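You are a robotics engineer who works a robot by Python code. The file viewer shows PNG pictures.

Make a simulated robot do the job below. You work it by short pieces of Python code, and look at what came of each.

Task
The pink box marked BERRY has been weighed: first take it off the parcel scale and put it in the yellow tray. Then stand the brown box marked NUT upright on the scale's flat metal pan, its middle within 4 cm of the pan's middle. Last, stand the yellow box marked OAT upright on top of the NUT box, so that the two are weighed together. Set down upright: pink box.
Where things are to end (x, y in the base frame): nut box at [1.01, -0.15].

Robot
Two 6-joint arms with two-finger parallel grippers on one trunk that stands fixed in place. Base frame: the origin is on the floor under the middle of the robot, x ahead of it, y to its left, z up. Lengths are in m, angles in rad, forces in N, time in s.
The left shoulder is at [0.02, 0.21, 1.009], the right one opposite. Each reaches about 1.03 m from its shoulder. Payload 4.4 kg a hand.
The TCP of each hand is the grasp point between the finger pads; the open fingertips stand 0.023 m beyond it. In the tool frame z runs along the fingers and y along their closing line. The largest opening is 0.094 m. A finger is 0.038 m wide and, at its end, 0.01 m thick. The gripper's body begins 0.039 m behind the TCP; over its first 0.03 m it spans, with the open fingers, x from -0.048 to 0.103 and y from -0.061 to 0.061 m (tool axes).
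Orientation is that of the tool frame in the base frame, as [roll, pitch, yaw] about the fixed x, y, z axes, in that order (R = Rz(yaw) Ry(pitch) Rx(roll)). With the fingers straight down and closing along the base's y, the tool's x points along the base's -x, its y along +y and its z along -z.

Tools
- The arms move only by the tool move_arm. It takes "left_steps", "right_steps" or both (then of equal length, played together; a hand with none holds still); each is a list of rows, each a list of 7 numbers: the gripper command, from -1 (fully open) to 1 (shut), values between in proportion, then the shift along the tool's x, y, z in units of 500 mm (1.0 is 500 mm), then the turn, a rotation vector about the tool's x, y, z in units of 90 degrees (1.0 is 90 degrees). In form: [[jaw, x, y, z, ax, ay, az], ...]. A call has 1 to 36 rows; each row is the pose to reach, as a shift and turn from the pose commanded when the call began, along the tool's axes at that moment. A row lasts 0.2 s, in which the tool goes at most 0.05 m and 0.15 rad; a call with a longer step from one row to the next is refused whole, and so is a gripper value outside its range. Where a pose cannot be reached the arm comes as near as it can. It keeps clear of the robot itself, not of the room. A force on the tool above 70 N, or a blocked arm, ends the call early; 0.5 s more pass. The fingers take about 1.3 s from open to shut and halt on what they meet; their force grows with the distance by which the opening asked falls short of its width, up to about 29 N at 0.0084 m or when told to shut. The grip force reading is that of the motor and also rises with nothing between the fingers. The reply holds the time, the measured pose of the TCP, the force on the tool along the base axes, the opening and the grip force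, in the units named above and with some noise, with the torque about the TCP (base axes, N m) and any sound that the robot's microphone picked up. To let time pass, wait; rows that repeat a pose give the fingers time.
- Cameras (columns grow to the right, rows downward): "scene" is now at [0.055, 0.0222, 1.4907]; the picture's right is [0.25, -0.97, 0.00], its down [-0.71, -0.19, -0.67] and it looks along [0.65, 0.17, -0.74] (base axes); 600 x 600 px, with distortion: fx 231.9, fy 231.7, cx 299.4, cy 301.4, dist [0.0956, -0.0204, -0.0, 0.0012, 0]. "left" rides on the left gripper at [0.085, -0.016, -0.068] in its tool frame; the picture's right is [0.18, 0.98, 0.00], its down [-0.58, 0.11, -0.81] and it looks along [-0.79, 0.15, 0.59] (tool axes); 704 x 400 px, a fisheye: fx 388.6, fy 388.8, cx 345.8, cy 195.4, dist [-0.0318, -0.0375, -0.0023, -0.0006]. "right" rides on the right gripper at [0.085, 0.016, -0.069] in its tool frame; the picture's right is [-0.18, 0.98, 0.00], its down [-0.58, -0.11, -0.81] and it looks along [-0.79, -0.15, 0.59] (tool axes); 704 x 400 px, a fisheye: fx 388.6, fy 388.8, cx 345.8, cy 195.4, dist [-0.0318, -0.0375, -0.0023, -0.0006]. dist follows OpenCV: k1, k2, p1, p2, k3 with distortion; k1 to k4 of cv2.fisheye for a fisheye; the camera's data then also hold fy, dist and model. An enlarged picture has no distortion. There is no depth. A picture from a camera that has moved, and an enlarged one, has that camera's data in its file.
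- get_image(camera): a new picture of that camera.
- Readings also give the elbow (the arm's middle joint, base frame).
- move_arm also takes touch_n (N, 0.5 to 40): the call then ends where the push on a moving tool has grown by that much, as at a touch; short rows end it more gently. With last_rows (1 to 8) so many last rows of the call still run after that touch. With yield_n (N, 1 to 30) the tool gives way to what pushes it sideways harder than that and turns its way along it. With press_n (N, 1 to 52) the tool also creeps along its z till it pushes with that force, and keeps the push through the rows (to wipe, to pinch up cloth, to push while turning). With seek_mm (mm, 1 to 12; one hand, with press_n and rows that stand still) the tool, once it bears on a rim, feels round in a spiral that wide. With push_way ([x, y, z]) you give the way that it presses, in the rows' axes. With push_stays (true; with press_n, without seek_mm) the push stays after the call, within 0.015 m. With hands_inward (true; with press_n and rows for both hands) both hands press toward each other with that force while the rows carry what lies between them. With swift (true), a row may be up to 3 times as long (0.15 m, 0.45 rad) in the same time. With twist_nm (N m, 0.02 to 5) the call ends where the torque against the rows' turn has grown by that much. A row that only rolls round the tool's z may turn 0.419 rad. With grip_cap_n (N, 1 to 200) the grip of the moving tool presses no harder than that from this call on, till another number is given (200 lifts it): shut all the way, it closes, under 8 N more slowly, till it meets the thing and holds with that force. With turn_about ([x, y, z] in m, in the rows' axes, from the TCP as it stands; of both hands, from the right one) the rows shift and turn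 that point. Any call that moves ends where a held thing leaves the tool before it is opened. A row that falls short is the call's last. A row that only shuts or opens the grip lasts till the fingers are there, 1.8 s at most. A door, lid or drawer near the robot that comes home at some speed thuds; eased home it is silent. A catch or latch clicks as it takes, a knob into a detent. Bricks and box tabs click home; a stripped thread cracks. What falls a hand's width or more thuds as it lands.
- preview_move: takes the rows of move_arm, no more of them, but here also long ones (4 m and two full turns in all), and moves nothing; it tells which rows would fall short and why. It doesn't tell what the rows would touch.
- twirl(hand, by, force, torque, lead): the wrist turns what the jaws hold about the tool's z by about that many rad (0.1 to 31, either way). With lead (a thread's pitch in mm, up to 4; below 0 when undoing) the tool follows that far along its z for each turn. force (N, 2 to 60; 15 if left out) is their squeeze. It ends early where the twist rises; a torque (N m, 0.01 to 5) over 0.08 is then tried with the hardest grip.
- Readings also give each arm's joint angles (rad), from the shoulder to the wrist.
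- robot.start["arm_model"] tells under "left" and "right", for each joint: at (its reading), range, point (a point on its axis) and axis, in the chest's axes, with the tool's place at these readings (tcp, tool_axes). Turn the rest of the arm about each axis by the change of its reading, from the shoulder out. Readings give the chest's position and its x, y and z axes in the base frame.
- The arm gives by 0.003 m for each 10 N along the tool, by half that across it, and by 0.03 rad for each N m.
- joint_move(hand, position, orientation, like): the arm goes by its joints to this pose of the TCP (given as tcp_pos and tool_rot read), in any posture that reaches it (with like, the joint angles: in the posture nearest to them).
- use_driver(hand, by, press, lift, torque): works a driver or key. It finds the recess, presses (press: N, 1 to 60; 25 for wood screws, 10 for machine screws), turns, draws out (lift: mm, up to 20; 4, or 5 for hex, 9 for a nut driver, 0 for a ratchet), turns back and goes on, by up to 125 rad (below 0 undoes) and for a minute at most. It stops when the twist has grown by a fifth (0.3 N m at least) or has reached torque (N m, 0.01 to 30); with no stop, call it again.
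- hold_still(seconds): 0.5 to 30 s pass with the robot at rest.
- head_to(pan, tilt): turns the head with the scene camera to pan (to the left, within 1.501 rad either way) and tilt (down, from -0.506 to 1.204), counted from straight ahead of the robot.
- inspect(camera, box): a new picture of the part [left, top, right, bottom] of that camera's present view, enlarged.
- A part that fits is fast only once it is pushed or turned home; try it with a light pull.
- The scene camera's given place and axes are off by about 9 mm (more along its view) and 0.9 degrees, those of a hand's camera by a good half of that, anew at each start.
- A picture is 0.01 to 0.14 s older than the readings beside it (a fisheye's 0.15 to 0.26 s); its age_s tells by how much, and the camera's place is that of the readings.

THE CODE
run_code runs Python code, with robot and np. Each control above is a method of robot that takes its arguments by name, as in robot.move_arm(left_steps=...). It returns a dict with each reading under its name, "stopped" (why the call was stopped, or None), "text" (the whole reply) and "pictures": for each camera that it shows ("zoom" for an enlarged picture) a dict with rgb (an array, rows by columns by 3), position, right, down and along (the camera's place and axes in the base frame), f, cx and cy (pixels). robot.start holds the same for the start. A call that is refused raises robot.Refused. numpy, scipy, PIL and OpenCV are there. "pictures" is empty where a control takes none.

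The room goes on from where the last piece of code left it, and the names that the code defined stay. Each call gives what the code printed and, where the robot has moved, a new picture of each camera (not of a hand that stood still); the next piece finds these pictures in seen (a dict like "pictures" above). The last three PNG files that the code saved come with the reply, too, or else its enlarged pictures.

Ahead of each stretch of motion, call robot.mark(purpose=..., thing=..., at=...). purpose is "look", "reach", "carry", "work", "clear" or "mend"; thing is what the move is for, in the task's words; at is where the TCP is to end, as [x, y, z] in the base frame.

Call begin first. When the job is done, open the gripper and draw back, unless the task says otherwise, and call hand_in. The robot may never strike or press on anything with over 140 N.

Request:
begin()

```text
The code runs in /workdir/runs/start0.
time_s: 0.0
left_tcp_pos: [0.4788, 0.2277, 1.3028]
left_tool_rot: [-3.141, 0.001, 3.141]
left_wrist_force: [0.3, 0.8, 0.6]
left_torque: [0.01, -0.02, 0.0]
left_grip_width: 0.0943
left_grip_force: 0.0
left_joint angles: [-0.443, 0.127, 0.0, 1.637, -0.312, 1.532, 0.48]
left_elbow: [0.1126, 0.3286, 1.4554]
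right_tcp_pos: [0.4908, -0.2001, 1.304]
right_tool_rot: [3.14, 0.001, -3.141]
right_wrist_force: [-0.3, -0.4, 0.3]
right_torque: [0.0, 0.03, -0.02]
right_grip_width: 0.0943
right_grip_force: 0.0
right_joint angles: [-0.482, 0.173, 0.0, 1.6, -0.309, 1.536, 0.518]
right_elbow: [0.1279, -0.3152, 1.4554]
chest position: [-0.0006, -0.0001, 1.009]
chest axes: [[1.0, 0.0, 0.0], [0.0, 1.0, 0.0], [0.0, 0.0, 1.0]]
head pan, tilt: [0.255, 0.831]
at 0 s; pictures: scene, right, left
```

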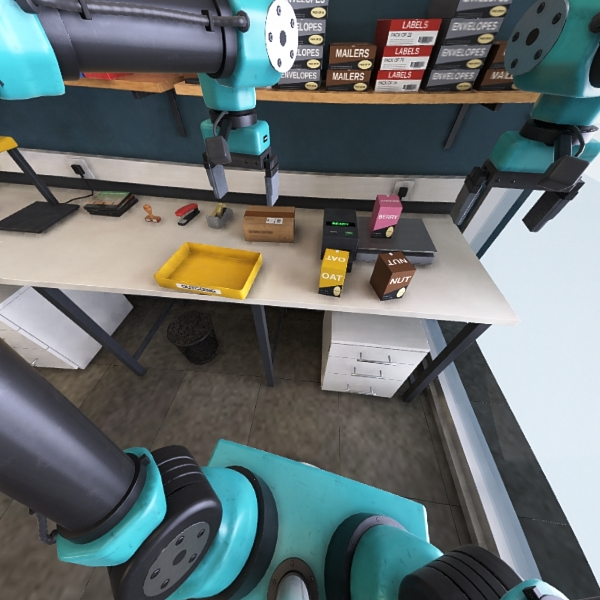

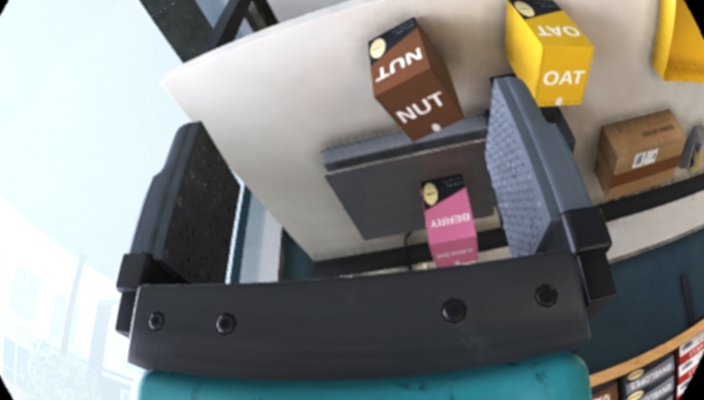

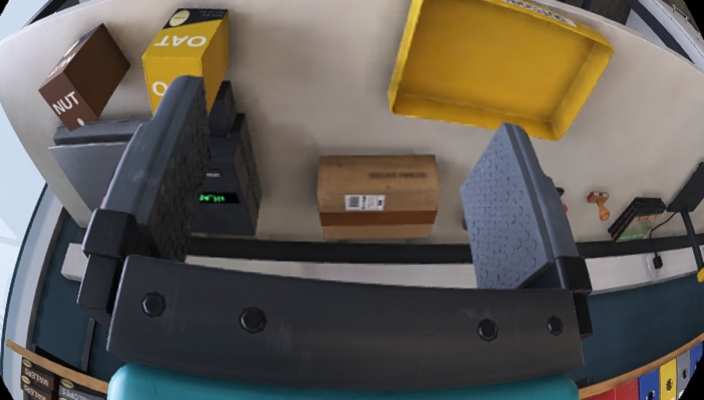

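```python
import json
print(robot.start.keys())
print(robot.start['arm_model'])
for k,v in robot.start['pictures'].items():
    print(k,{a:(b if a!='rgb' else b.shape) for a,b in v.items()})
r=robot.inspect(camera='scene',box=[300,180,450,330])
print(r['text'])
z1=r['pictures']['zoom']
print({a:(b if a!='rgb' else b.shape) for a,b in z1.items()})
r=robot.inspect(camera='scene',box=[140,180,300,340])
z2=r['pictures']['zoom']
```

```text
dict_keys(['stopped', 'text', 'time_s', 'left_tcp_pos', 'left_tool_rot', 'left_wrist_force', 'left_torque', 'left_grip_width', 'left_grip_force', 'left_joint angles', 'left_elbow', 'right_tcp_pos', 'right_tool_rot', 'right_wrist_force', 'right_torque', 'right_grip_width', 'right_grip_force', 'right_joint angles', 'right_elbow', 'chest position', 'chest axes', 'head pan, tilt', 'pictures', 'arm_model'])
{'left': {'at': [-0.44419, 0.12811, 0.0, 1.63694, -0.31311, 1.5324, 0.47997], 'range': [[-2.25147, 2.25147], [-1.46608, 2.05949], [0.0, 0.0], [0.03491, 2.56563], [-2.86234, 2.86234], [-2.00713, 2.00713], [-3.00197, 3.00197]], 'point': [[0.02, 0.1484, -0.1677], [0.02, 0.2096, 0.0], [0.0362, 0.2501, 0.1333], [0.1107, 0.3263, 0.4455], [0.2228, 0.2821, 0.4801], [0.4786, 0.2283, 0.4707], [0.4787, 0.2282, 0.4007]], 'axis': [[0.0, 0.3429, 0.9394], [0.4297, 0.8482, -0.3096], [0.0, 0.0, 0.0], [0.4297, 0.8482, -0.3096], [-0.886, 0.4623, 0.0368], [0.4625, 0.8866, -0.0019], [-0.0005, 0.0024, 1.0]], 'slides': [False, False, False, False, False, False, False], 'tcp': [0.4787, 0.2279, 0.2937], 'tool_axes': [[-1.0, 0.0008, -0.0005], [0.0008, 1.0, -0.0024], [0.0005, -0.0024, -1.0]]}, 'right': {'at': [-0.48154, 0.17209, 0.0, 1.60099, -0.30823, 1.53606, 0.51854], 'range': [[-2.25147, 2.25147], [-1.46608, 2.05949], [0.0, 0.0], [0.03491, 2.56563], [-2.86234, 2.86234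], [-2.00713, 2.00713], [-3.00197, 3.00197]], 'point': [[0.02, -0.1484, -0.1677], [0.02, -0.2096, 0.0], [0.0413, -0.2466, 0.1336], [0.1268, -0.3128, 0.4453], [0.237, -0.2643, 0.4804], [0.4906, -0.201, 0.4721], [0.4907, -0.2009, 0.4021]], 'axis': [[0.0, 0.3429, -0.9394], [-0.4632, 0.8325, 0.3039], [0.0, 0.0, 0.0], [-0.4632, 0.8325, 0.3039], [0.8682, 0.4951, -0.0331], [-0.4953, 0.8687, 0.0007], [0.0011, 0.0014, -1.0]], 'slides': [False, False, False, False, False, False, False], 'tcp': [0.4908, -0.2007, 0.2951], 'tool_axes': [[-1.0, 0.0004, -0.0011], [0.0004, 1.0, 0.0014], [0.0011, 0.0014, -1.0]]}}
scene {'position': array([0.055 , 0.0222, 1.4907]), 'right': array([ 0.252 , -0.9677,  0.    ]), 'down': array([-0.7144, -0.186 , -0.6746]), 'along': array([ 0.6528,  0.17  , -0.7382]), 'f': 231.9, 'cx': 299.4, 'cy': 301.4, 'fy': 231.7, 'dist': array([ 0.0956, -0.0204, -0.    ,  0.0012,  0.    ]), 'model': 'radial', 'age_s': 0.025, 'rgb': (600, 600, 3)}
right {'position': array([ 0.4049, -0.1853,  1.3731]), 'right': array([1.849e-01, 9.827e-01, 7.000e-04]), 'down': array([ 0.5811, -0.1098,  0.8064]), 'along': array([ 0.7925, -0.1487, -0.5914]), 'f': 388.6, 'cx': 345.8, 'cy': 195.4, 'fy': 388.8, 'dist': array([-0.0318, -0.0375, -0.0023, -0.0006]), 'model': 'fisheye', 'age_s': 0.182, 'rgb': (400, 704, 3)}
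left {'position': array([0.3932, 0.2118, 1.3713]), 'right': array([-0.1843,  0.9829, -0.0022]), 'down': array([0.5811, 0.1108, 0.8062]), 'along': array([ 0.7926,  0.1473, -0.5916]), 'f': 388.6, 'cx': 345.8, 'cy': 195.4, 'fy': 388.8, 'dist': array([-0.0318, -0.0375, -0.0023, -0.0006]), 'model': 'fisheye', 'age_s': 0.171, 'rgb': (400, 704, 3)}
4.08 times; it has an f, cx and cy of its own
{'position': array([0.055 , 0.0222, 1.4907]), 'right': array([ 0.252 , -0.9677,  0.    ]), 'down': array([-0.7144, -0.186 , -0.6746]), 'along': array([ 0.6528,  0.17  , -0.7382]), 'f': 945.1, 'cx': 3.2, 'cy': 483.5, 'age_s': 0.025, 'rgb': (600, 600, 3)}
at 0 s; pictures: 002_zoom.png, 003_zoom.png
```

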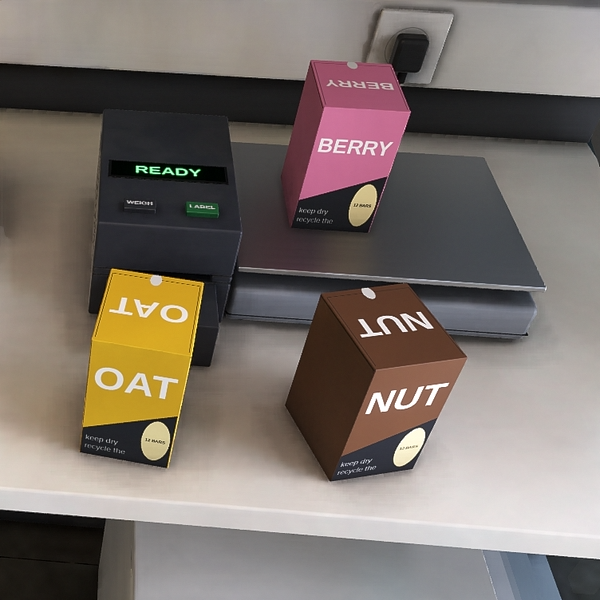

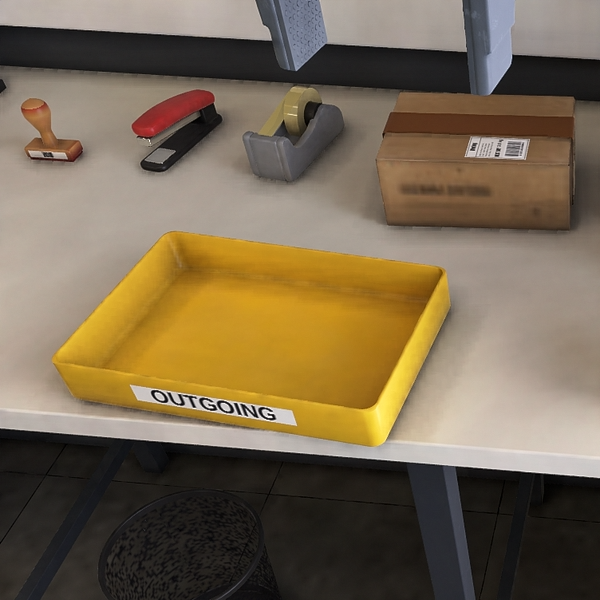

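```python
from PIL import Image
import cv2
def zoom(cam,box,name):
    z=robot.inspect(camera=cam,box=box)['pictures']['zoom']
    Image.fromarray(z['rgb']).save(name+'.png')
    print(name,{a:(b if a!='rgb' else b.shape) for a,b in z.items()})
    return z
zr1=zoom('right',[320,0,600,280],'zr1')
zl1=zoom('left',[20,0,280,260],'zl1')
zl2=zoom('left',[370,0,630,200],'zl2')
```

```text
zr1 {'position': array([ 0.4049, -0.1853,  1.3731]), 'right': array([1.849e-01, 9.827e-01, 7.000e-04]), 'down': array([ 0.5811, -0.1098,  0.8064]), 'along': array([ 0.7925, -0.1487, -0.5914]), 'f': 701.6, 'cx': 51.6, 'cy': 507.6, 'age_s': 0.182, 'rgb': (704, 704, 3)}
zl1 {'position': array([0.3932, 0.2118, 1.3713]), 'right': array([-0.1843,  0.9829, -0.0022]), 'down': array([0.5811, 0.1108, 0.8062]), 'along': array([ 0.7926,  0.1473, -0.5916]), 'f': 496.6, 'cx': 789.7, 'cy': 527.6, 'age_s': 0.171, 'rgb': (704, 704, 3)}
zl2 {'position': array([0.3932, 0.2118, 1.3713]), 'right': array([-0.1843,  0.9829, -0.0022]), 'down': array([0.5811, 0.1108, 0.8062]), 'along': array([ 0.7926,  0.1473, -0.5916]), 'f': 654.4, 'cx': -41.1, 'cy': 602.9, 'age_s': 0.171, 'rgb': (704, 704, 3)}
at 0 s; pictures: zr1.png, zl1.png, zl2.png
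```

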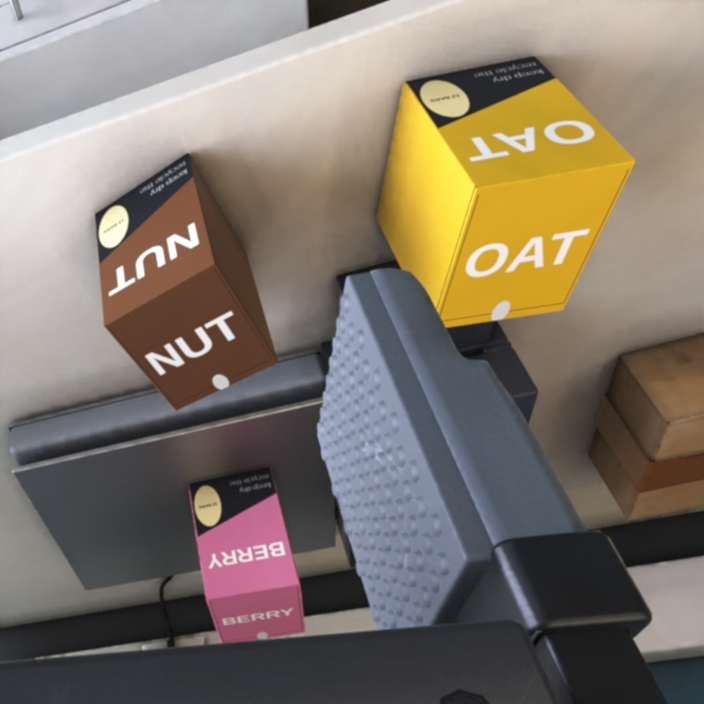

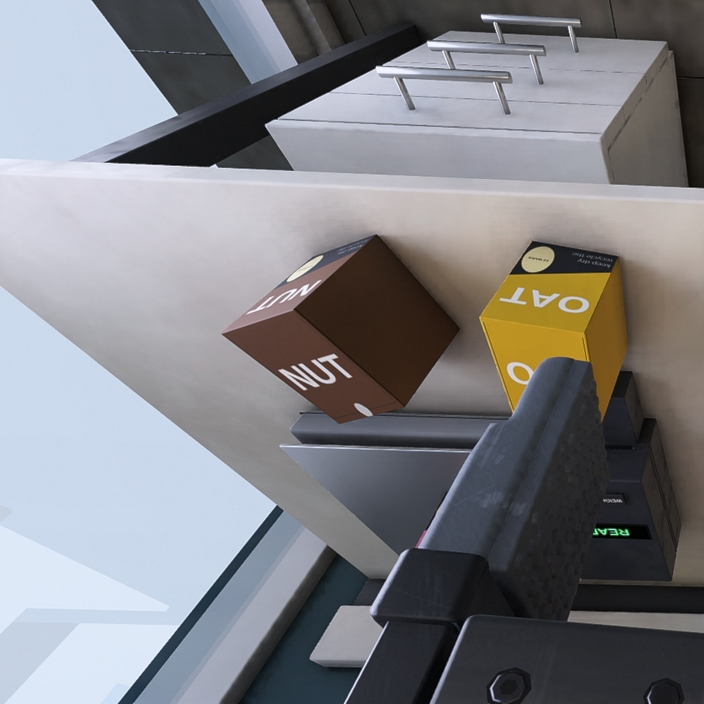

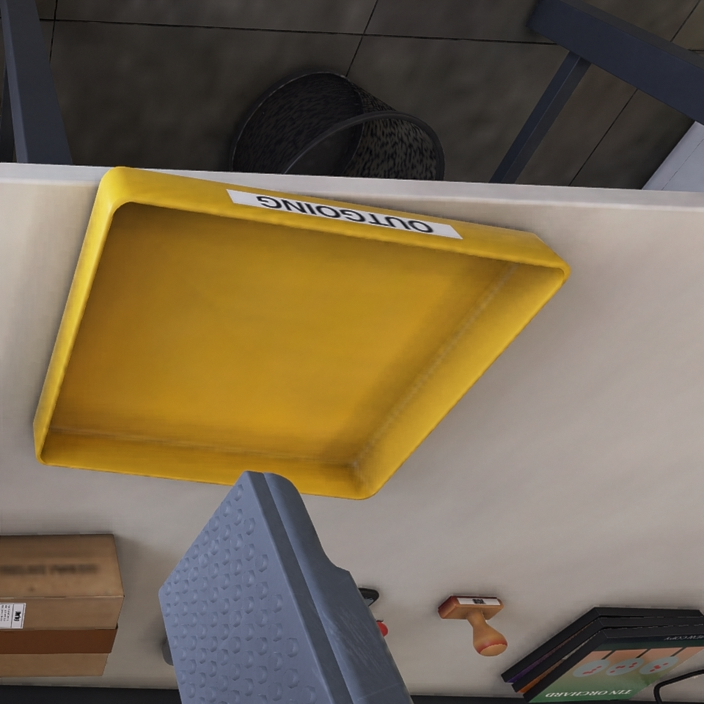

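```python
def ray(z,u,v):
    if 'dist' in z:
        K=np.array([[z['f'],0,z['cx']],[0,z['fy'],z['cy']],[0,0,1]])
        p=np.array([[[u,v]]],float)
        if z['model']=='fisheye': x,y=cv2.fisheye.undistortPoints(p,K,np.array(z['dist']))[0,0]
        else: x,y=cv2.undistortPoints(p,K,np.array(z['dist']))[0,0]
    else:
        x,y=(u-z['cx'])/z['f'],(v-z['cy'])/z['f']
    d=x*np.array(z['right'])+y*np.array(z['down'])+np.array(z['along'])
    return np.array(z['position']),d/np.linalg.norm(d)
def tri(*obs):
    A=np.zeros((3,3));b=np.zeros(3);rs=[ray(*o) for o in obs]
    for o,d in rs:
        M=np.eye(3)-np.outer(d,d);A+=M;b+=M@o
    p=np.linalg.solve(A,b)
    return p,[float(np.linalg.norm(np.cross(p-o,d))) for o,d in rs]
def onz(z,u,v,h):
    o,d=ray(z,u,v);return o+d*(h-o[2])/d[2]
np.set_printoptions(precision=4,suppress=True)
P={
'oat_tFL':[(z1,92,341),(zr1,635,161),(zl1,586,334)],
'oat_tFR':[(z1,191,357),(zr1,477,187),(zl1,480,317)],
'oat_tBL':[(z1,111,268),(zr1,563,310)],
'oat_tBR':[(z1,204,282),(zr1,441,327)],
'oat_bFL':[(z1,80,452),(zr1,535,57),(zl1,619,256)],
'oat_bFR':[(z1,168,467),(zr1,406,81),(zl1,531,241)],
'nut_tFL':[(z1,375,369),(zr1,215,264),(zl1,295,309)],
'nut_tFR':[(z1,467,358),(zr1,105,324),(zl1,222,333)],
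'nut_tBL':[(z1,322,293),(zr1,277,360),(zl1,404,406)],
'nut_tBR':[(z1,407,283),(zr1,176,409),(zl1,338,423)],
'nut_bFL':[(z1,331,481),(zr1,189,153),(zl1,377,235)],
'nut_bFR':[(z1,415,467),(zr1,96,213)],
'nut_bBL':[(z1,285,404),(zl1,460,328)],
'ber_tFL':[(z1,325,106),(zr1,300,583)],
'ber_tFR':[(z1,411,112),(zr1,207,600)],
'ber_tBL':[(z1,311,60),(zr1,304,632)],
'ber_tBR':[(z1,391,66),(zr1,221,643)],
'ber_bFL':[(z1,291,227),(zr1,270,467)],
'ber_bFR':[(z1,370,232),(zr1,190,483)],
'pan_FR':[(z1,546,288),(zr1,13,469),(zl1,280,446)],
'pan_BR':[(z1,484,157),(zr1,85,589)],
'tray_FR':[(z2,375,410),(zl2,114,203)],
'tray_FL':[(z2,53,361),(zl2,569,270)],
'tray_BL':[(z2,170,232),(zl2,367,497)],
'tray_BR':[(z2,446,268),(zl2,40,462)],
}
for k,o in P.items():
    p,e=tri(*o);print(k,p,np.array(e))
```

```text
oat_tFL [0.6558 0.0946 1.0003] [0.0101 0.0061 0.0051]
oat_tFR [0.6543 0.0142 1.0023] [0.0101 0.0065 0.0047]
oat_tBL [0.777  0.1068 0.9834] [0.007 0.007]
oat_tBR [0.7681 0.0229 0.9911] [0.0056 0.0056]
oat_bFL [0.6554 0.095  0.8698] [0.0119 0.0074 0.0052]
oat_bFR [0.6539 0.0146 0.8734] [0.0117 0.008  0.0046]
nut_tFL [ 0.6753 -0.1276  1.0031] [0.0104 0.0074 0.0037]
nut_tFR [ 0.7082 -0.1985  1.0035] [0.0102 0.0077 0.003 ]
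nut_tBL [ 0.7642 -0.0846  1.0029] [0.0112 0.0082 0.0039]
nut_tBR [ 0.7976 -0.1556  1.0042] [0.0115 0.0084 0.0037]
nut_bFL [ 0.6752 -0.1275  0.8731] [0.0114 0.0083 0.0038]
nut_bFR [ 0.7205 -0.2002  0.8599] [0.0093 0.0093]
nut_bBL [ 0.7408 -0.0685  0.9009] [0.0028 0.0028]
ber_tFL [ 1.0166 -0.0596  1.0443] [0.0059 0.0059]
ber_tFR [ 1.0475 -0.1456  1.0355] [0.0046 0.0046]
ber_tBL [ 1.142  -0.0427  1.0357] [0.0055 0.0055]
ber_tBR [ 1.171 -0.13   1.027] [0.0051 0.0051]
ber_bFL [ 1.0179 -0.0594  0.9034] [0.0083 0.0083]
ber_bFR [ 1.0252 -0.1437  0.9065] [0.0081 0.0081]
pan_FR [ 0.9204 -0.3093  0.9406] [0.0127 0.0109 0.0025]
pan_BR [ 1.3113 -0.2993  0.8637] [0.01 0.01]
tray_FR [0.5473 0.342  0.9388] [0.0063 0.0063]
tray_FL [0.5375 0.6694 0.9256] [0.0075 0.0075]
tray_BL [0.7501 0.6756 0.9307] [0.0086 0.0086]
tray_BR [0.7389 0.3482 0.9567] [0.0048 0.0048]
at 0 s; pictures: none, as the robot has not moved
```

```python
sB=zoom('scene',[345,175,445,275],'sB')
sN=zoom('scene',[315,225,420,330],'sN')
rB=zoom('right',[310,120,510,280],'rB')
```

```text
sB {'position': array([0.055 , 0.0222, 1.4907]), 'right': array([ 0.252 , -0.9677,  0.    ]), 'down': array([-0.7144, -0.186 , -0.6746]), 'along': array([ 0.6528,  0.17  , -0.7382]), 'f': 1428.4, 'cx': -269.2, 'cy': 757.2, 'age_s': 0.025, 'rgb': (600, 600, 3)}
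sN {'position': array([0.055 , 0.0222, 1.4907]), 'right': array([ 0.252 , -0.9677,  0.    ]), 'down': array([-0.7144, -0.186 , -0.6746]), 'along': array([ 0.6528,  0.17  , -0.7382]), 'f': 1335.2, 'cx': -83.0, 'cy': 435.5, 'age_s': 0.025, 'rgb': (600, 600, 3)}
rB {'position': array([ 0.4049, -0.1853,  1.3731]), 'right': array([0.1849, 0.9827, 0.0007]), 'down': array([ 0.5811, -0.1098,  0.8064]), 'along': array([ 0.7925, -0.1487, -0.5914]), 'f': 1264.6, 'cx': 119.1, 'cy': 334.9, 'age_s': 0.182, 'rgb': (704, 704, 3)}
at 0 s; pictures: sB.png, sN.png, rB.png
```

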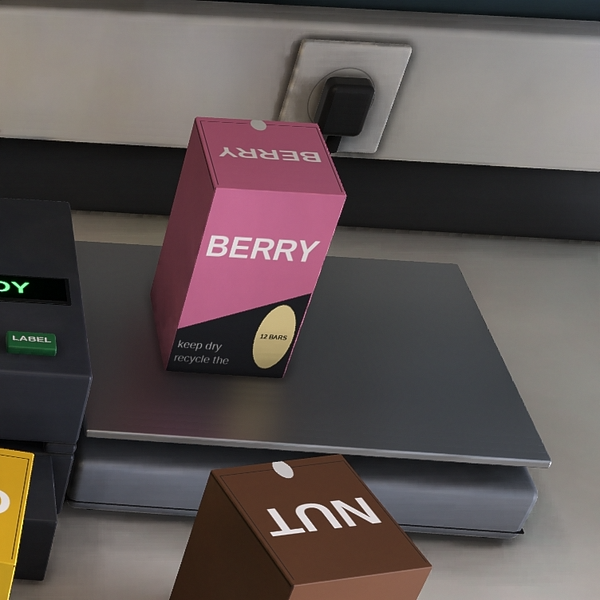

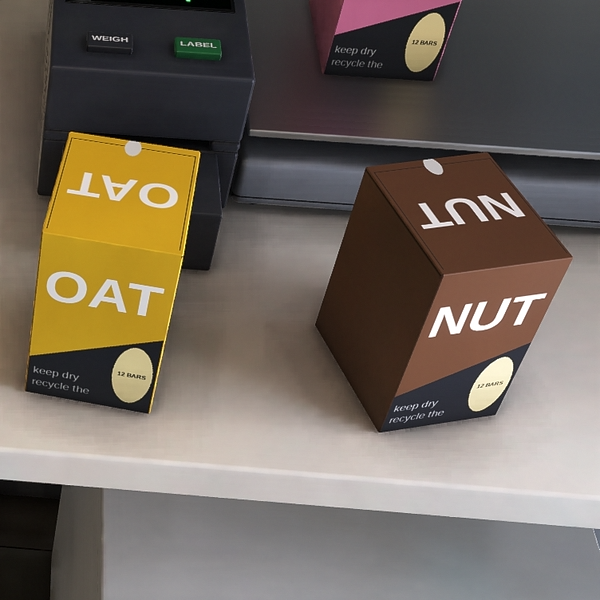

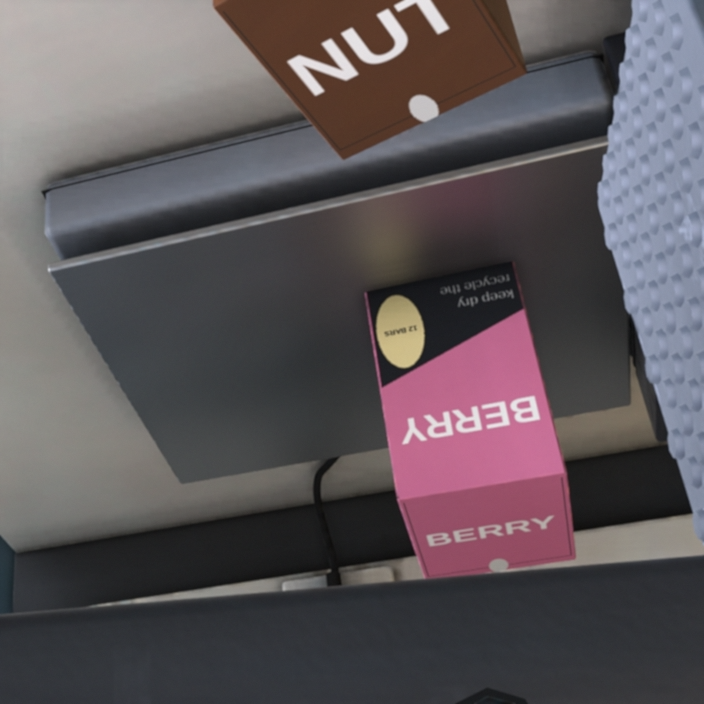

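```python
from scipy.optimize import least_squares
from scipy.spatial.transform import Rotation as Rot
def camR(z): return np.array([z['right'],z['down'],z['along']]).T
def proj(z,p,e):
    R=camR(z); o=np.array(z['position'])+R@e[:3]; R=R@Rot.from_rotvec(e[3:]).as_matrix()
    q=(np.atleast_2d(p)-o)@R
    if 'dist' in z:
        K=np.array([[z['f'],0,z['cx']],[0,z['fy'],z['cy']],[0,0,1]])
        if z['model']=='fisheye':
            return cv2.fisheye.projectPoints(q[None],np.zeros(3),np.zeros(3),K,np.array(z['dist']))[0].reshape(-1,2).squeeze()
        return cv2.projectPoints(q,np.zeros(3),np.zeros(3),K,np.array(z['dist']))[0].reshape(-1,2).squeeze()
    return np.c_[z['f']*q[:,0]/q[:,2]+z['cx'],z['f']*q[:,1]/q[:,2]+z['cy']].squeeze()
def corr(z,e):
    R=camR(z); o=np.array(z['position'])+R@e[:3]; R=R@Rot.from_rotvec(e[3:]).as_matrix()
    z=dict(z);z.update(position=o,right=R[:,0],down=R[:,1],along=R[:,2]);return z
def corner(b,c): # b: x,y,z0,yaw,d,w,h
    s=np.array([(-1 if c[1]=='F' else 1)*b[4]/2,(1 if c[2]=='L' else -1)*b[5]/2])
    cs,sn=np.cos(b[3]),np.sin(b[3])
    return np.array([b[0]+cs*s[0]-sn*s[1],b[1]+sn*s[0]+cs*s[1],b[2]+(b[6] if c[0]=='t' else 0)])
OBS=[]
def add(cam,z,obj,**k):
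    for c,uv in k.items(): OBS.append((cam,z,obj,c,np.array(uv,float)))
add('s',sN,'oat',tBL=(71,132),tBR=(200,151),tFR=(182,256),tFL=(43,234),bFL=(26,392),bFR=(150,414))
add('s',sN,'nut',tBL=(366,167),tBR=(488,153),tFR=(572,257),tFL=(443,274),bFL=(380,432),bFR=(498,413),bBL=(316,325))
add('s',sB,'ber',tBL=(196,117),tBR=(317,124),tFR=(347,195),tFL=(217,187),bFL=(165,370),bFR=(283,377),bBL=(150,294))
add('s',sB,'pan',tFR=(551,462),tBR=(458,264))
add('r',rB,'ber',bFL=(514,261),bFR=(364,292),tFL=(567,472),tFR=(398,500),tBL=(576,559),tBR=(425,579))
add('r',rB,'pan',tFR=(49,270),tBR=(181,483),tBL=(630,404))
add('r',rB,'nut',tBR=(342,159),tBL=(526,71))
add('r',zr1,'oat',tFL=(635,161),tFR=(477,187),tBL=(563,310),bFL=(535,57),bFR=(406,81),bBR=(377,215))
add('r',zr1,'nut',tFL=(215,264),tFR=(105,324),tBR=(176,409),tBL=(277,360),bFL=(189,153),bFR=(96,213))
add('l',zl1,'nut',tFL=(295,309),tFR=(222,333),tBR=(338,423),tBL=(404,406),bFL=(377,235),bBL=(460,328))
add('l',zl1,'oat',tFR=(480,317),tFL=(586,334),bFR=(531,241),bFL=(619,256))
add('l',zl1,'pan',tFR=(280,446))
def unpack(x):
    E={'s':x[0:6],'r':x[6:12],'l':x[12:18]}
    zt,zp=x[18:20]
    B={}
    for i,(n,z0) in enumerate([('oat',zt),('nut',zt),('ber',zp)]):
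        v=x[20+6*i:26+6*i];B[n]=np.array([v[0],v[1],z0,v[2],v[3],v[4],v[5]])
    v=x[38:43];B['pan']=np.array([v[0],v[1],zp,v[2],v[3],v[4],0])
    return E,B
def res(x):
    E,B=unpack(x);r=[]
    for cam,z,obj,c,uv in OBS: r+=list((proj(z,corner(B[obj],c),E[cam])-uv)/1.0)
    r+=list(E['s']/np.array([.005,.005,.008,.01,.01,.01]))
    for c in 'rl': r+=list(E[c]/np.array([.003,.003,.004,.006,.006,.006]))
    return np.array(r)
x0=np.r_[np.zeros(18),.87,.92,.7,.05,0,.1,.08,.13,.73,-.14,.45,.1,.08,.13,1.03,-.1,.2,.1,.08,.13,1.01,-.15,0,.26,.3]
s=least_squares(res,x0);E,B=unpack(s.x)
sd=np.sqrt(np.diag(np.linalg.inv(s.jac.T@s.jac)))
print(E);print(B);print(unpack(sd)[1]);print(np.round(s.fun,1))
```

```text
{'s': array([ 0.0015, -0.0029,  0.0009, -0.0088,  0.016 , -0.0006]), 'r': array([-0.0007, -0.0005, -0.0012, -0.0039,  0.0085,  0.0041]), 'l': array([ 0.0008, -0.0004,  0.0008,  0.0018, -0.0026, -0.0029])}
{'oat': array([0.7013, 0.0503, 0.8754, 0.004 , 0.0991, 0.0792, 0.1302]), 'nut': array([ 0.7353, -0.1456,  0.8754,  0.4503,  0.0988,  0.0796,  0.1295]), 'ber': array([ 1.0173, -0.1004,  0.9416,  0.1502,  0.0987,  0.0804,  0.1305]), 'pan': array([ 1.0226, -0.1503,  0.9416,  0.1483,  0.2484,  0.2959,  0.    ])}
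{'oat': array([0.0046, 0.0025, 0.0061, 0.0049, 0.0012, 0.0009, 0.0015]), 'nut': array([0.0049, 0.003 , 0.0061, 0.0046, 0.0011, 0.0009, 0.0015]), 'ber': array([0.008 , 0.0034, 0.0059, 0.005 , 0.0014, 0.0009, 0.0015]), 'pan': array([0.0082, 0.0038, 0.0059, 0.0046, 0.003 , 0.0034, 0.    ])}
[ 0.3  0.6  0.2  1.3  0.5 -0.4 -0.2 -1.4  0.1 -0.7 -0.6 -0.1  1.1  0.8
  0.3 -0.2  1.2 -0.2 -0.2  0.7 -0.4 -0.5 -1.9  0.5  0.5 -0.2 -0.6  0.1
  1.  -0.4 -0.3 -0.4 -2.1  0.3 -0.2  0.   0.3  0.5  0.2  0.9  0.8 -1.2
  0.1  0.  -0.7  0.1  1.  -0.  -1.3  0.1 -0.4 -0.3 -0.2 -0.7  0.4  1.4
  0.9 -0.6  0.2 -0.4  0.   0.3  0.7 -1.2  0.1  0.4  0.8 -0.3  0.2  0.6
 -0.4 -0.7 -0.1 -1.  -0.9 -0.   0.3  2.   0.3 -1.9 -0.6  0.9 -0.3  0.3
  0.4  1.4 -0.3 -0.4 -0.6  1.2  0.   0.8 -0.1  0.7  0.7 -0.2  0.1  0.2
  0.4 -0.5 -0.5 -0.1  0.4 -0.3 -1.  -0.5  1.1 -0.5 -0.3  0.3 -0.9 -0.
  0.3 -0.6  0.1 -0.9  1.6 -0.1 -0.2 -0.2 -0.3 -0.6  1.4  0.7  0.3 -0.1
  0.2  0.3 -0.4 -0.5]
at 0 s; pictures: none, as the robot has not moved
```

```python
def res2(x):
    E,B=unpack(x)
    return np.r_[res(x),(B['pan'][:2]-[1.01,-.15])/.0035,(B['oat'][4:]-B['nut'][4:])/.001,(B['ber'][4:]-B['nut'][4:])/.001]
s=least_squares(res2,s.x);E,B=unpack(s.x)
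print(E);print(B)
S=lambda z:corr(z,E['s']);Rr=lambda z:corr(z,E['r']);L=lambda z:corr(z,E['l'])
for k in ['tray_FR','tray_FL','tray_BL','tray_BR']:
    a,b=P[k];print(k,tri((S(a[0]),*a[1:]),(L(b[0]),*b[1:])))
zt=B['oat'][2]
print('tray bottom',onz(S(z2),380,446,zt),onz(S(z2),75,398,zt))
print('table edge',onz(S(z2),0,408,zt),onz(S(z2),600,459,zt),onz(S(z1),600,533,zt))
print('printer top BL',tri((S(z1),104,110),(L(zl1),672,580)))
print('weigh',tri((S(z1),139,203),(L(zl1),611,500)))
print('parcel',tri((S(z2),377,159),(L(zl2),123,595)))
sh=zoom('scene',[150,0,600,250],'sh')
shl=zoom('left',[0,280,200,400],'shl')
shr=zoom('right',[520,280,704,400],'shr')
```

```text
{'s': array([ 0.0021, -0.0037,  0.0029, -0.0089,  0.0167, -0.    ]), 'r': array([ 0.0005, -0.0013, -0.0031, -0.0034,  0.0086,  0.0043]), 'l': array([-0.0009, -0.0011, -0.0008,  0.0023, -0.0046, -0.0026])}
{'oat': array([0.696 , 0.0492, 0.8816, 0.0031, 0.0979, 0.0784, 0.1287]), 'nut': array([ 0.7293, -0.1445,  0.8816,  0.4498,  0.0976,  0.0787,  0.1282]), 'ber': array([ 1.007 , -0.1   ,  0.9479,  0.1496,  0.0975,  0.0792,  0.1287]), 'pan': array([ 1.0119, -0.1492,  0.9479,  0.148 ,  0.245 ,  0.2918,  0.    ])}
tray_FR (array([0.5516, 0.3346, 0.9302]), [0.0002432548996846821, 0.00024325489968472026])
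tray_FL (array([0.5336, 0.6453, 0.9327]), [8.055377273548682e-05, 8.055377273537836e-05])
tray_BL (array([0.7412, 0.6511, 0.9358]), [0.00014061871392212068, 0.0001406187139217727])
tray_BR (array([0.7633, 0.3473, 0.9298]), [0.0015606684708987894, 0.0015606684708989])
tray bottom [0.5518 0.3383 0.8816] [0.5361 0.6484 0.8816]
table edge [0.5062 0.7088 0.8816] [0.5876 0.1368 0.8816] [ 0.6648 -0.3505  0.8816]
printer top BL (array([1.0742, 0.1509, 0.9856]), [0.00022389131729880536, 0.00022389131729852986])
weigh (array([0.876 , 0.0832, 0.9977]), [0.000384241426007455, 0.0003842414260074391])
parcel (array([0.8768, 0.4641, 0.9747]), [0.0006623718889366174, 0.000662371888936437])
sh {'position': array([0.055 , 0.0222, 1.4907]), 'right': array([ 0.252 , -0.9677,  0.    ]), 'down': array([-0.7144, -0.186 , -0.6746]), 'along': array([ 0.6528,  0.17  , -0.7382]), 'f': 333.1, 'cx': 207.1, 'cy': 398.5, 'age_s': 0.025, 'rgb': (600, 600, 3)}
shl {'position': array([0.3932, 0.2118, 1.3713]), 'right': array([-0.1843,  0.9829, -0.0022]), 'down': array([0.5811, 0.1108, 0.8062]), 'along': array([ 0.7926,  0.1473, -0.5916]), 'f': 368.5, 'cx': 790.1, 'cy': -86.4, 'age_s': 0.171, 'rgb': (704, 704, 3)}
shr {'position': array([ 0.4049, -0.1853,  1.3731]), 'right': array([0.1849, 0.9827, 0.0007]), 'down': array([ 0.5811, -0.1098,  0.8064]), 'along': array([ 0.7925, -0.1487, -0.5914]), 'f': 369.7, 'cx': -89.0, 'cy': -89.0, 'age_s': 0.182, 'rgb': (704, 704, 3)}
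at 0 s; pictures: sh.png, shl.png, shr.png
```

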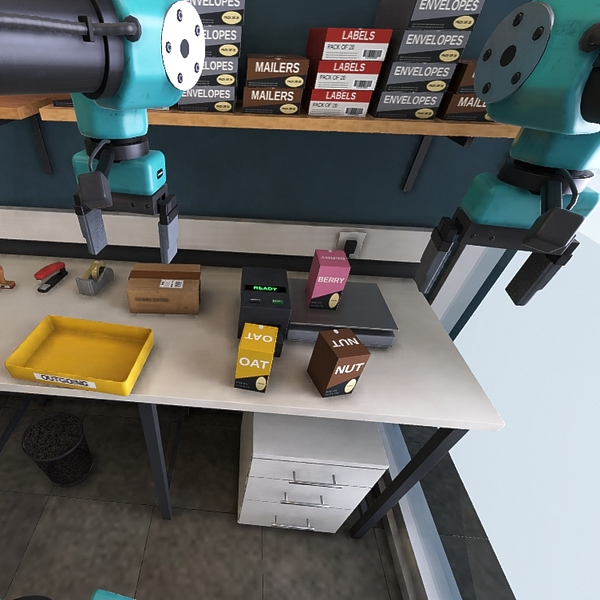

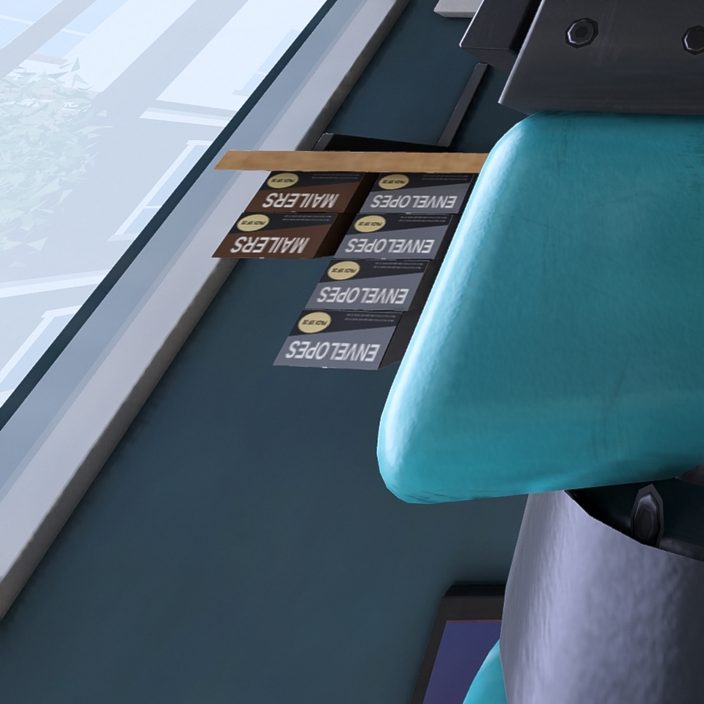

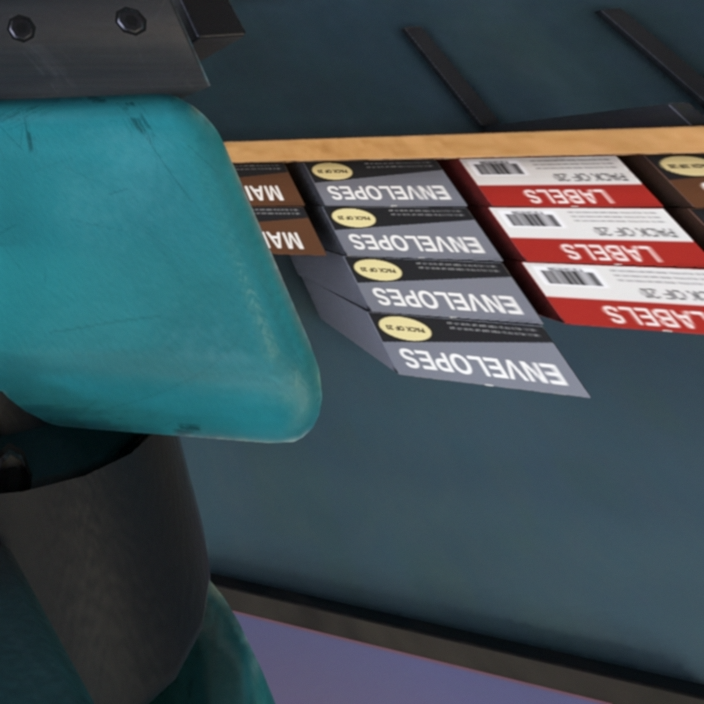

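```python
print('shelf oval',tri((S(sh),425,113),(L(shl),394,181),(Rr(shr),333,171)))
AM=robot.start['arm_model'];CH=np.array([0,0,1.009])
def fk(h,q):
    m=AM[h];R=np.eye(3);t=np.zeros(3);pts=[]
    for i in range(7):
        p=np.array(m['point'][i]);a=np.array(m['axis'][i]);pts.append(R@p+t+CH)
        if np.linalg.norm(a)<.5: continue
        Ri=Rot.from_rotvec(a/np.linalg.norm(a)*(q[i]-m['at'][i])).as_matrix()
        t=R@(p-Ri@p)+t;R=R@Ri
    return R@np.array(m['tcp'])+t+CH,R@np.array(m['tool_axes']).T,np.array(pts)
IDX=[0,1,3,4,5,6]
def ik(h,p,R,q0):
    rg=np.array(AM[h]['range'])[IDX]
    def f(x):
        q=np.zeros(7);q[IDX]=x;pp,RR,_=fk(h,q)
        return np.r_[pp-p,.3*Rot.from_matrix(RR@R.T).as_rotvec()]
    s=least_squares(f,np.clip(np.array(q0)[IDX],rg[:,0]+1e-4,rg[:,1]-1e-4),bounds=(rg[:,0],rg[:,1]))
    q=np.zeros(7);q[IDX]=s.x;return q,np.linalg.norm(s.fun)
RD=np.diag([-1.,1,-1])
def ori(yaw,th): return Rot.from_euler('z',yaw).as_matrix()@Rot.from_euler('y',-(np.pi/2-np.radians(th))).as_matrix()@RD
def grasp(b,th,u,v):
    d=np.array([np.cos(b[3]),np.sin(b[3]),0])
    return np.array([b[0],b[1],b[2]+b[6]-v])+d*(u-b[4]/2),ori(b[3],th)
q0=robot.start['right_joint angles']
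dims=[.098,.079,.1287]
def chk(n,b,th,u,v,dz=0):
    p,R=grasp(b,th,u,v);p=p+[0,0,dz];q,e=ik('right',p,R,q0);pts=fk('right',q)[2]
    print(n,th,p,q,round(e,4),'elbow',pts[3],'wr',pts[5],round(np.linalg.norm(pts[5]-pts[1]),3))
for th in (30,35,38):
    chk('ber',B['ber'],th,.025,.02);chk('ber up',B['ber'],th,.025,.02,.03)
for yw in (.6,.8,1.05):
    chk('tray',np.r_[.655,.49,.885,yw,dims],35,.025,.02)
chk('nut',B['nut'],30,.025,.021)
chk('nutpan',np.r_[1.01,-.15,.948,.148,dims],30,.025,.021)
chk('nutpan up',np.r_[1.01,-.15,.948,.148,dims],30,.025,.021,.03)
for th in (18,22):
    chk('oat',B['oat'],th,.026,.022)
    chk('oatpan',np.r_[1.01,-.15,1.077,.148,dims],th,.026,.022)
    chk('oatpan up',np.r_[1.01,-.15,1.077,.148,dims],th,.026,.022,.02)
g1=zoom('scene',[185,110,295,220],'g1');g2=zoom('scene',[440,110,600,270],'g2')
```

```text
shelf oval (array([ 0.6901, -0.0373,  1.3877]), [0.08804084017265977, 0.0646298647033391, 0.035437930365181405])
ber 30 [ 0.9835 -0.1035  1.0566] [-0.1951  1.1356  0.      0.8635 -1.0523  0.2504  0.7646] 0.0 elbow [ 0.453  -0.1841  1.1886] wr [ 0.8319 -0.1264  1.1451] 0.827
ber up 30 [ 0.9835 -0.1035  1.0866] [-0.2227  1.1351  0.      0.7682 -0.8317  0.3279  0.5454] 0.0 elbow [ 0.4504 -0.173   1.1929] wr [ 0.8319 -0.1264  1.1751] 0.833
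ber 35 [ 0.9835 -0.1035  1.0566] [-0.2252  1.1914  0.      0.666  -0.6555  0.442   0.3716] 0.0 elbow [ 0.4582 -0.1617  1.1703] wr [ 0.8401 -0.1252  1.1581] 0.838
ber up 35 [ 0.9835 -0.1035  1.0866] [-0.2418  1.2064  0.      0.545  -0.5627  0.5382  0.271 ] 0.0 elbow [ 0.4584 -0.1521  1.1666] wr [ 0.8401 -0.1252  1.1881] 0.844
ber 38 [ 0.9835 -0.1035  1.0566] [-0.2333  1.2431  0.      0.5167 -0.5347  0.5774  0.2445] 0.0 elbow [ 0.4636 -0.1489  1.1501] wr [ 0.8456 -0.1243  1.1655] 0.845
ber up 38 [ 0.9835 -0.1035  1.0866] [-0.2488  1.3047  0.      0.2925 -0.4511  0.726   0.1411] 0.0015 elbow [ 0.4677 -0.1314  1.1263] wr [ 0.844  -0.1244  1.1949] 0.849
tray 35 [0.6352 0.4764 0.9937] [-0.8643  1.2775  0.      1.1962 -1.7211  0.3726  1.7109] 0.0 elbow [0.3183 0.0858 1.219 ] wr [0.5156 0.3945 1.0952] 0.786
tray 35 [0.6383 0.4728 0.9937] [-0.8087  1.2547  0.      1.2192 -1.8759  0.1766  1.7053] 0.0 elbow [0.3357 0.0646 1.2223] wr [0.5373 0.3687 1.0952] 0.781
tray 35 [0.6431 0.4692 0.9937] [-0.7333  1.2597  0.      1.1624 -2.1563 -0.0924  1.7837] 0.0 elbow [0.3601 0.0425 1.2119] wr [0.571  0.3434 1.0952] 0.785
nut 30 [ 0.7079 -0.1549  0.9888] [-0.1491  0.6232  0.      1.9672 -0.174  -0.3813 -0.2823] 0.0 elbow [ 0.3228 -0.2889  1.3588] wr [ 0.5699 -0.2215  1.0773] 0.554
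nutpan 30 [ 0.9863 -0.1535  1.0557] [-0.1526  1.1187  0.      0.8362 -0.8413  0.2454  0.5303] 0.0 elbow [ 0.4535 -0.2044  1.1891] wr [ 0.8347 -0.1762  1.1442] 0.826
nutpan up 30 [ 0.9863 -0.1535  1.0857] [-0.1755  1.1178  0.      0.7411 -0.665   0.3304  0.3545] 0.0 elbow [ 0.4517 -0.1953  1.1928] wr [ 0.8347 -0.1762  1.1742] 0.832
oat 18 [0.673  0.0491 0.9882] [-0.3715  0.839   0.      2.0452 -2.6075  1.0498  2.6391] 0.0 elbow [ 0.3697 -0.1783  1.3206] wr [0.5047 0.0485 1.043 ] 0.55
oatpan 18 [ 0.9873 -0.1534  1.1837] [-0.1785  1.0356  0.      0.7997 -1.0381  0.1652  0.7149] 0.0 elbow [ 0.4364 -0.2087  1.2256] wr [ 0.8208 -0.1783  1.2384] 0.834
oatpan up 18 [ 0.9873 -0.1534  1.2037] [-0.2085  1.06    0.      0.6618 -0.7144  0.2617  0.3905] 0.0 elbow [ 0.4387 -0.1925  1.2205] wr [ 0.8208 -0.1783  1.2584] 0.839
oat 22 [0.673  0.0491 0.9882] [-0.3794  0.8224  0.      2.0401 -2.5505  0.972   2.6015] 0.0 elbow [ 0.3642 -0.1795  1.3267] wr [0.5089 0.0485 1.0546] 0.555
oatpan 22 [ 0.9873 -0.1534  1.1837] [-0.2113  1.0888  0.      0.6032 -0.5895  0.3533  0.2669] 0.0 elbow [ 0.4437 -0.1861  1.2097] wr [ 0.8249 -0.1776  1.25  ] 0.841
oatpan up 22 [ 0.9873 -0.1534  1.2037] [-0.2248  1.1342  0.      0.4355 -0.4724  0.4657  0.1404] 0.0 elbow [ 0.45   -0.1723  1.1935] wr [ 0.8249 -0.1776  1.27  ] 0.847
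g1 {'position': array([0.055 , 0.0222, 1.4907]), 'right': array([ 0.252 , -0.9677,  0.    ]), 'down': array([-0.7144, -0.186 , -0.6746]), 'along': array([ 0.6528,  0.17  , -0.7382]), 'f': 1302.0, 'cx': 624.3, 'cy': 1033.5, 'age_s': 0.025, 'rgb': (600, 600, 3)}
g2 {'position': array([0.055 , 0.0222, 1.4907]), 'right': array([ 0.252 , -0.9677,  0.    ]), 'down': array([-0.7144, -0.186 , -0.6746]), 'along': array([ 0.6528,  0.17  , -0.7382]), 'f': 927.0, 'cx': -508.7, 'cy': 714.3, 'age_s': 0.025, 'rgb': (600, 600, 3)}
at 0 s; pictures: g1.png, g2.png
```

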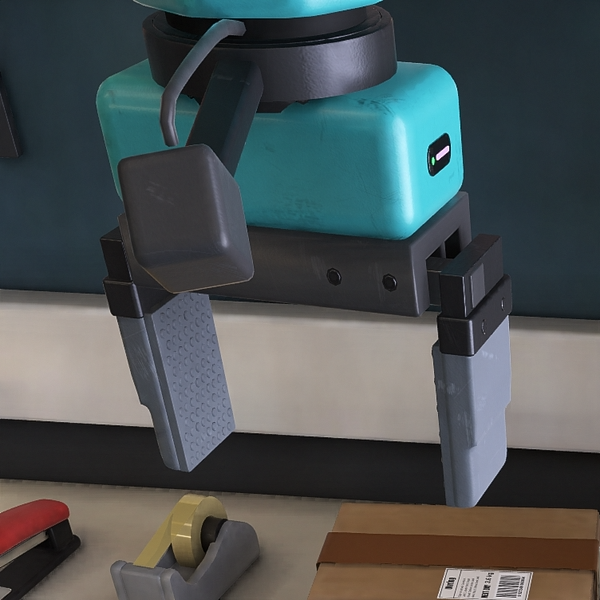

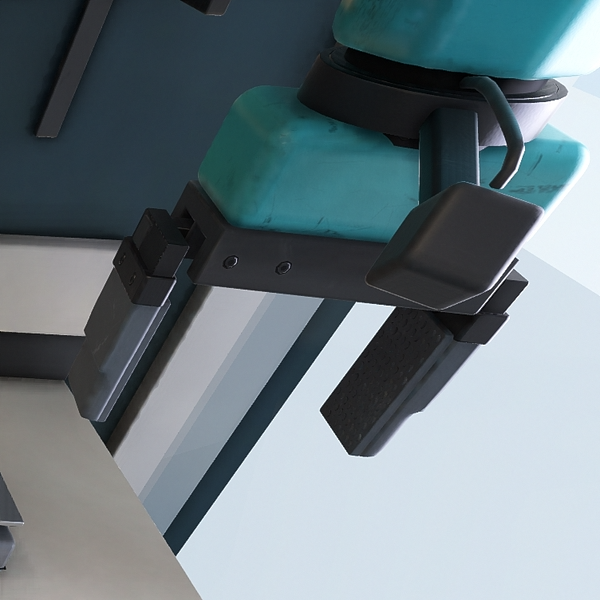

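```python
print('shelf',tri((S(sh),425,113),(L(shl),394,181)),tri((S(sh),222,106),(Rr(shr),333,171)))
from scipy.interpolate import PchipInterpolator, CubicSpline
def meas(r,h): return np.array(r[h+'_tcp_pos']),Rot.from_euler('xyz',r[h+'_tool_rot']).as_matrix()
cmd={h:(np.array(robot.start[h+'_tcp_pos']),RD.copy()) for h in ('left','right')}
def yt(R):
    y=R[:,1];yaw=np.arctan2(-y[0],y[1]);z=R[:,2]
    return yaw,np.degrees(np.arctan2(-z[2],z[0]*np.cos(yaw)+z[1]*np.sin(yaw)))
def path(h,wps,step=.042,ang=.12,n=None,start=None,ramp=2.5):
    p0,R0=start or cmd[h]
    W=np.array([np.r_[p0,yt(R0)]]+[np.r_[w[0],w[1],w[2]] for w in wps])
    def ln(A):
        d=np.diff(A,axis=0)
        return np.maximum(np.linalg.norm(d[:,:3],axis=1)/step,np.hypot(d[:,3],np.radians(d[:,4]))/ang)
    t=np.r_[0,np.cumsum(ln(W))];f=PchipInterpolator(t,W)
    tt=np.linspace(0,t[-1],600);ss=np.r_[0,np.cumsum(ln(f(tt)))]
    n=n or int(np.ceil(ss[-1]+ramp))
    k=np.arange(n)+.5;v=np.minimum(1,np.minimum(k,n-k)/ramp);u=np.cumsum(v)/v.sum()
    return [(a[:3],ori(a[3],a[4])) for a in f(np.interp(u*ss[-1],ss,tt))]
def rows(h,poses,jaw):
    p0,R0=cmd[h];J=np.broadcast_to(jaw,len(poses))
    return [[float(j),*map(float,R0.T@(p-p0)/.5),*map(float,Rot.from_matrix(R0.T@R).as_rotvec()/(np.pi/2))] for (p,R),j in zip(poses,J)]
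last=robot.start
def go(poses,jaw,left=None,**k):
    global last
    a={'right_steps':rows('right',poses,jaw)}
    if left: a['left_steps']=rows('left',left,-1)
    r=last=robot.move_arm(**a,**k)
    cmd['right']=poses[-1] if not r['stopped'] else meas(r,'right')
    if left: cmd['left']=left[-1] if not r['stopped'] else meas(r,'left')
    p,R=meas(r,'right');print(r['text']);print('stopped',r['stopped'],'err',p-poses[-1][0],Rot.from_matrix(R@poses[-1][1].T).as_rotvec())
    return r
def sim(poses,q,h='right',show=True):
    out=[]
    for p,R in poses:
        q,e=ik(h,p,R,q);out.append(q)
        if show: print(p,np.round(q[IDX],2),round(e,4))
    return out
def armpts(h,q):
    p,R,pts=fk(h,q);ch=[pts[1],pts[3],pts[4],pts[5],p+R[:,2]*.0]
    return np.vstack([np.linspace(a,b,10) for a,b in zip(ch,ch[1:])]+[p+R@[.07,0,-.07]])
from scipy.spatial.distance import cdist
pg,Rg=grasp(B['ber'],35,.027,.017);yb=B['ber'][3]
pre=pg-Rg[:,2]*.08
reach=path('right',[([.74,-.145,1.21],.11,52),(pre,yb,35)])
qs=sim(reach,q0)
ptr,Rtr=grasp(np.r_[.66,.48,.885,.65,dims],35,.027,.017)
carry=path('right',[(pg+[-.008,0,.028],yb,35),([.915,-.085,1.15],.19,35),([.84,.11,1.16],.35,35),([.73,.35,1.125],.55,35),(ptr+[.004,-.008,.06],.65,35),(ptr+[0,0,.015],.65,35)],start=(pg,Rg))
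qc=sim(carry,qs[-1])
for d in ([0,0,0],[0,0,.12],[0,.05,.15],[0,.15,.1],[-.05,.1,.12],[0,.2,.05]):
    ql,e=ik('left',cmd['left'][0]+d,RD,robot.start['left_joint angles'])
    print(d,ql,round(e,4),min(cdist(armpts('left',ql),armpts('right',q)).min() for q in qc))
print(robot.preview_move(right_steps=rows('right',reach,-1))['text'])
# extent of the hand camera body
pl,Rl=meas(robot.start,'left')
im=g1['rgb'].copy()
for t in ([.085,-.016,-.068],[.103,-.016,-.068],[.12,-.016,-.068],[.019,.047,.023],[.019,-.047,.023],[-.019,.047,.023],[-.019,-.057,.023]):
    u=proj(g1,pl+Rl@t,E['s']);cv2.circle(im,tuple(int(a) for a in u),3,(255,0,0),-1)
Image.fromarray(im).save('ov.png')
```

```text
shelf (array([ 1.1186, -0.2177,  1.3699]), [6.16379955153618e-05, 6.163799551559081e-05]) (array([1.0501, 0.2307, 1.3703]), [0.0007884392622488856, 0.0007884392622487058])
[ 0.4976 -0.1984  1.3021] [-0.48  0.18  1.6  -0.32  1.51  0.52] 0.0
[ 0.5185 -0.1934  1.296 ] [-0.47  0.2   1.6  -0.35  1.43  0.51] 0.0
[ 0.5541 -0.185   1.2848] [-0.46  0.24  1.6  -0.41  1.3   0.5 ] 0.0
[ 0.5896 -0.1768  1.2725] [-0.44  0.28  1.6  -0.46  1.17  0.5 ] 0.0
[ 0.6249 -0.1689  1.2593] [-0.43  0.32  1.59 -0.52  1.03  0.51] 0.0
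[ 0.66   -0.1614  1.2452] [-0.4   0.37  1.58 -0.57  0.91  0.53] 0.0
[ 0.6948 -0.1541  1.2304] [-0.38  0.43  1.57 -0.64  0.79  0.56] 0.0
[ 0.7293 -0.1471  1.2149] [-0.36  0.48  1.54 -0.7   0.68  0.59] 0.0
[ 0.7636 -0.1404  1.1987] [-0.33  0.55  1.51 -0.78  0.59  0.64] 0.0
[ 0.7973 -0.1341  1.1811] [-0.31  0.61  1.47 -0.86  0.5   0.69] 0.0
[ 0.8304 -0.1281  1.1625] [-0.28  0.68  1.42 -0.95  0.43  0.76] 0.0
[ 0.8631 -0.1224  1.1428] [-0.26  0.76  1.35 -1.04  0.36  0.82] 0.0
[ 0.8952 -0.117   1.1224] [-0.23  0.84  1.26 -1.11  0.31  0.87] 0.0
[ 0.9143 -0.114   1.1097] [-0.22  0.9   1.2  -1.13  0.29  0.88] 0.0
[ 0.9207 -0.113   1.1055] [-0.22  0.91  1.17 -1.13  0.29  0.87] 0.0
[ 0.9839 -0.1032  1.0676] [-0.23  1.2   0.62 -0.62  0.48  0.33] 0.0
[ 0.9759 -0.1032  1.0908] [-0.24  1.15  0.67 -0.63  0.48  0.35] 0.0
[ 0.9514 -0.0986  1.1232] [-0.26  1.03  0.85 -0.72  0.44  0.45] 0.0
[ 0.9207 -0.0881  1.1479] [-0.28  0.92  1.04 -0.83  0.39  0.57] 0.0
[ 0.8945 -0.0586  1.1542] [-0.32  0.87  1.18 -0.96  0.34  0.72] 0.0
[ 0.8798 -0.0204  1.1568] [-0.36  0.86  1.22 -1.03  0.34  0.8 ] 0.0
[0.8683 0.0189 1.1585] [-0.4   0.87  1.23 -1.06  0.34  0.85] 0.0
[0.8573 0.0584 1.1595] [-0.44  0.89  1.23 -1.08  0.35  0.88] 0.0
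[0.8449 0.0974 1.16  ] [-0.49  0.91  1.22 -1.09  0.36  0.9 ] 0.0
[0.8295 0.1354 1.1595] [-0.53  0.92  1.23 -1.11  0.36  0.94] 0.0
[0.8139 0.1732 1.1571] [-0.57  0.94  1.22 -1.13  0.36  0.97] 0.0
[0.7982 0.2109 1.153 ] [-0.62  0.96  1.22 -1.14  0.37  0.99] 0.0
[0.782  0.2481 1.1474] [-0.66  0.99  1.2  -1.15  0.37  1.02] 0.0
[0.765  0.2848 1.1405] [-0.7   1.02  1.18 -1.15  0.37  1.04] 0.0
[0.7468 0.3206 1.1325] [-0.74  1.06  1.17 -1.16  0.38  1.05] 0.0
[0.7267 0.3552 1.1235] [-0.77  1.09  1.15 -1.17  0.38  1.08] 0.0
[0.7037 0.3872 1.1124] [-0.81  1.11  1.15 -1.21  0.37  1.13] 0.0
[0.6796 0.4171 1.0979] [-0.84  1.14  1.17 -1.28  0.36  1.21] 0.0
[0.657  0.4444 1.0776] [-0.87  1.17  1.18 -1.37  0.34  1.32] 0.0
[0.6445 0.4624 1.0441] [-0.87  1.21  1.19 -1.53  0.33  1.48] 0.0
[0.6426 0.4661 1.0199] [-0.85  1.23  1.21 -1.65  0.32  1.6 ] 0.0
[0.6425 0.4667 1.0117] [-0.85  1.24  1.21 -1.7   0.32  1.64] 0.0
[0, 0, 0] [-0.4451  0.1289  0.      1.6366 -0.3149  1.5338  0.4818] 0.0 0.06453431167294583
[0, 0, 0.12] [-0.5205  0.1961  0.      1.2444 -0.3162  1.8662  0.4528] 0.0 0.17818811900602577
[0, 0.05, 0.15] [-0.4523  0.2072  0.      1.1043 -0.3408  1.9667  0.3414] 0.0 0.2225487984841908
[0, 0.15, 0.1] [-0.2268  0.1383  0.      1.2362 -0.3532  1.8325  0.1457] 0.0 0.21443803591068894
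[-0.05, 0.1, 0.12] [-0.3802  0.0427  0.      1.3473 -0.3396  1.8693  0.2987] 0.0 0.22018514861358449
[0, 0.2, 0.05] [-0.0876  0.1128  0.      1.3524 -0.3516  1.7     0.0459] 0.0 0.19560985719981538
every row is in reach
at 0 s; pictures: scene, ov.png
```

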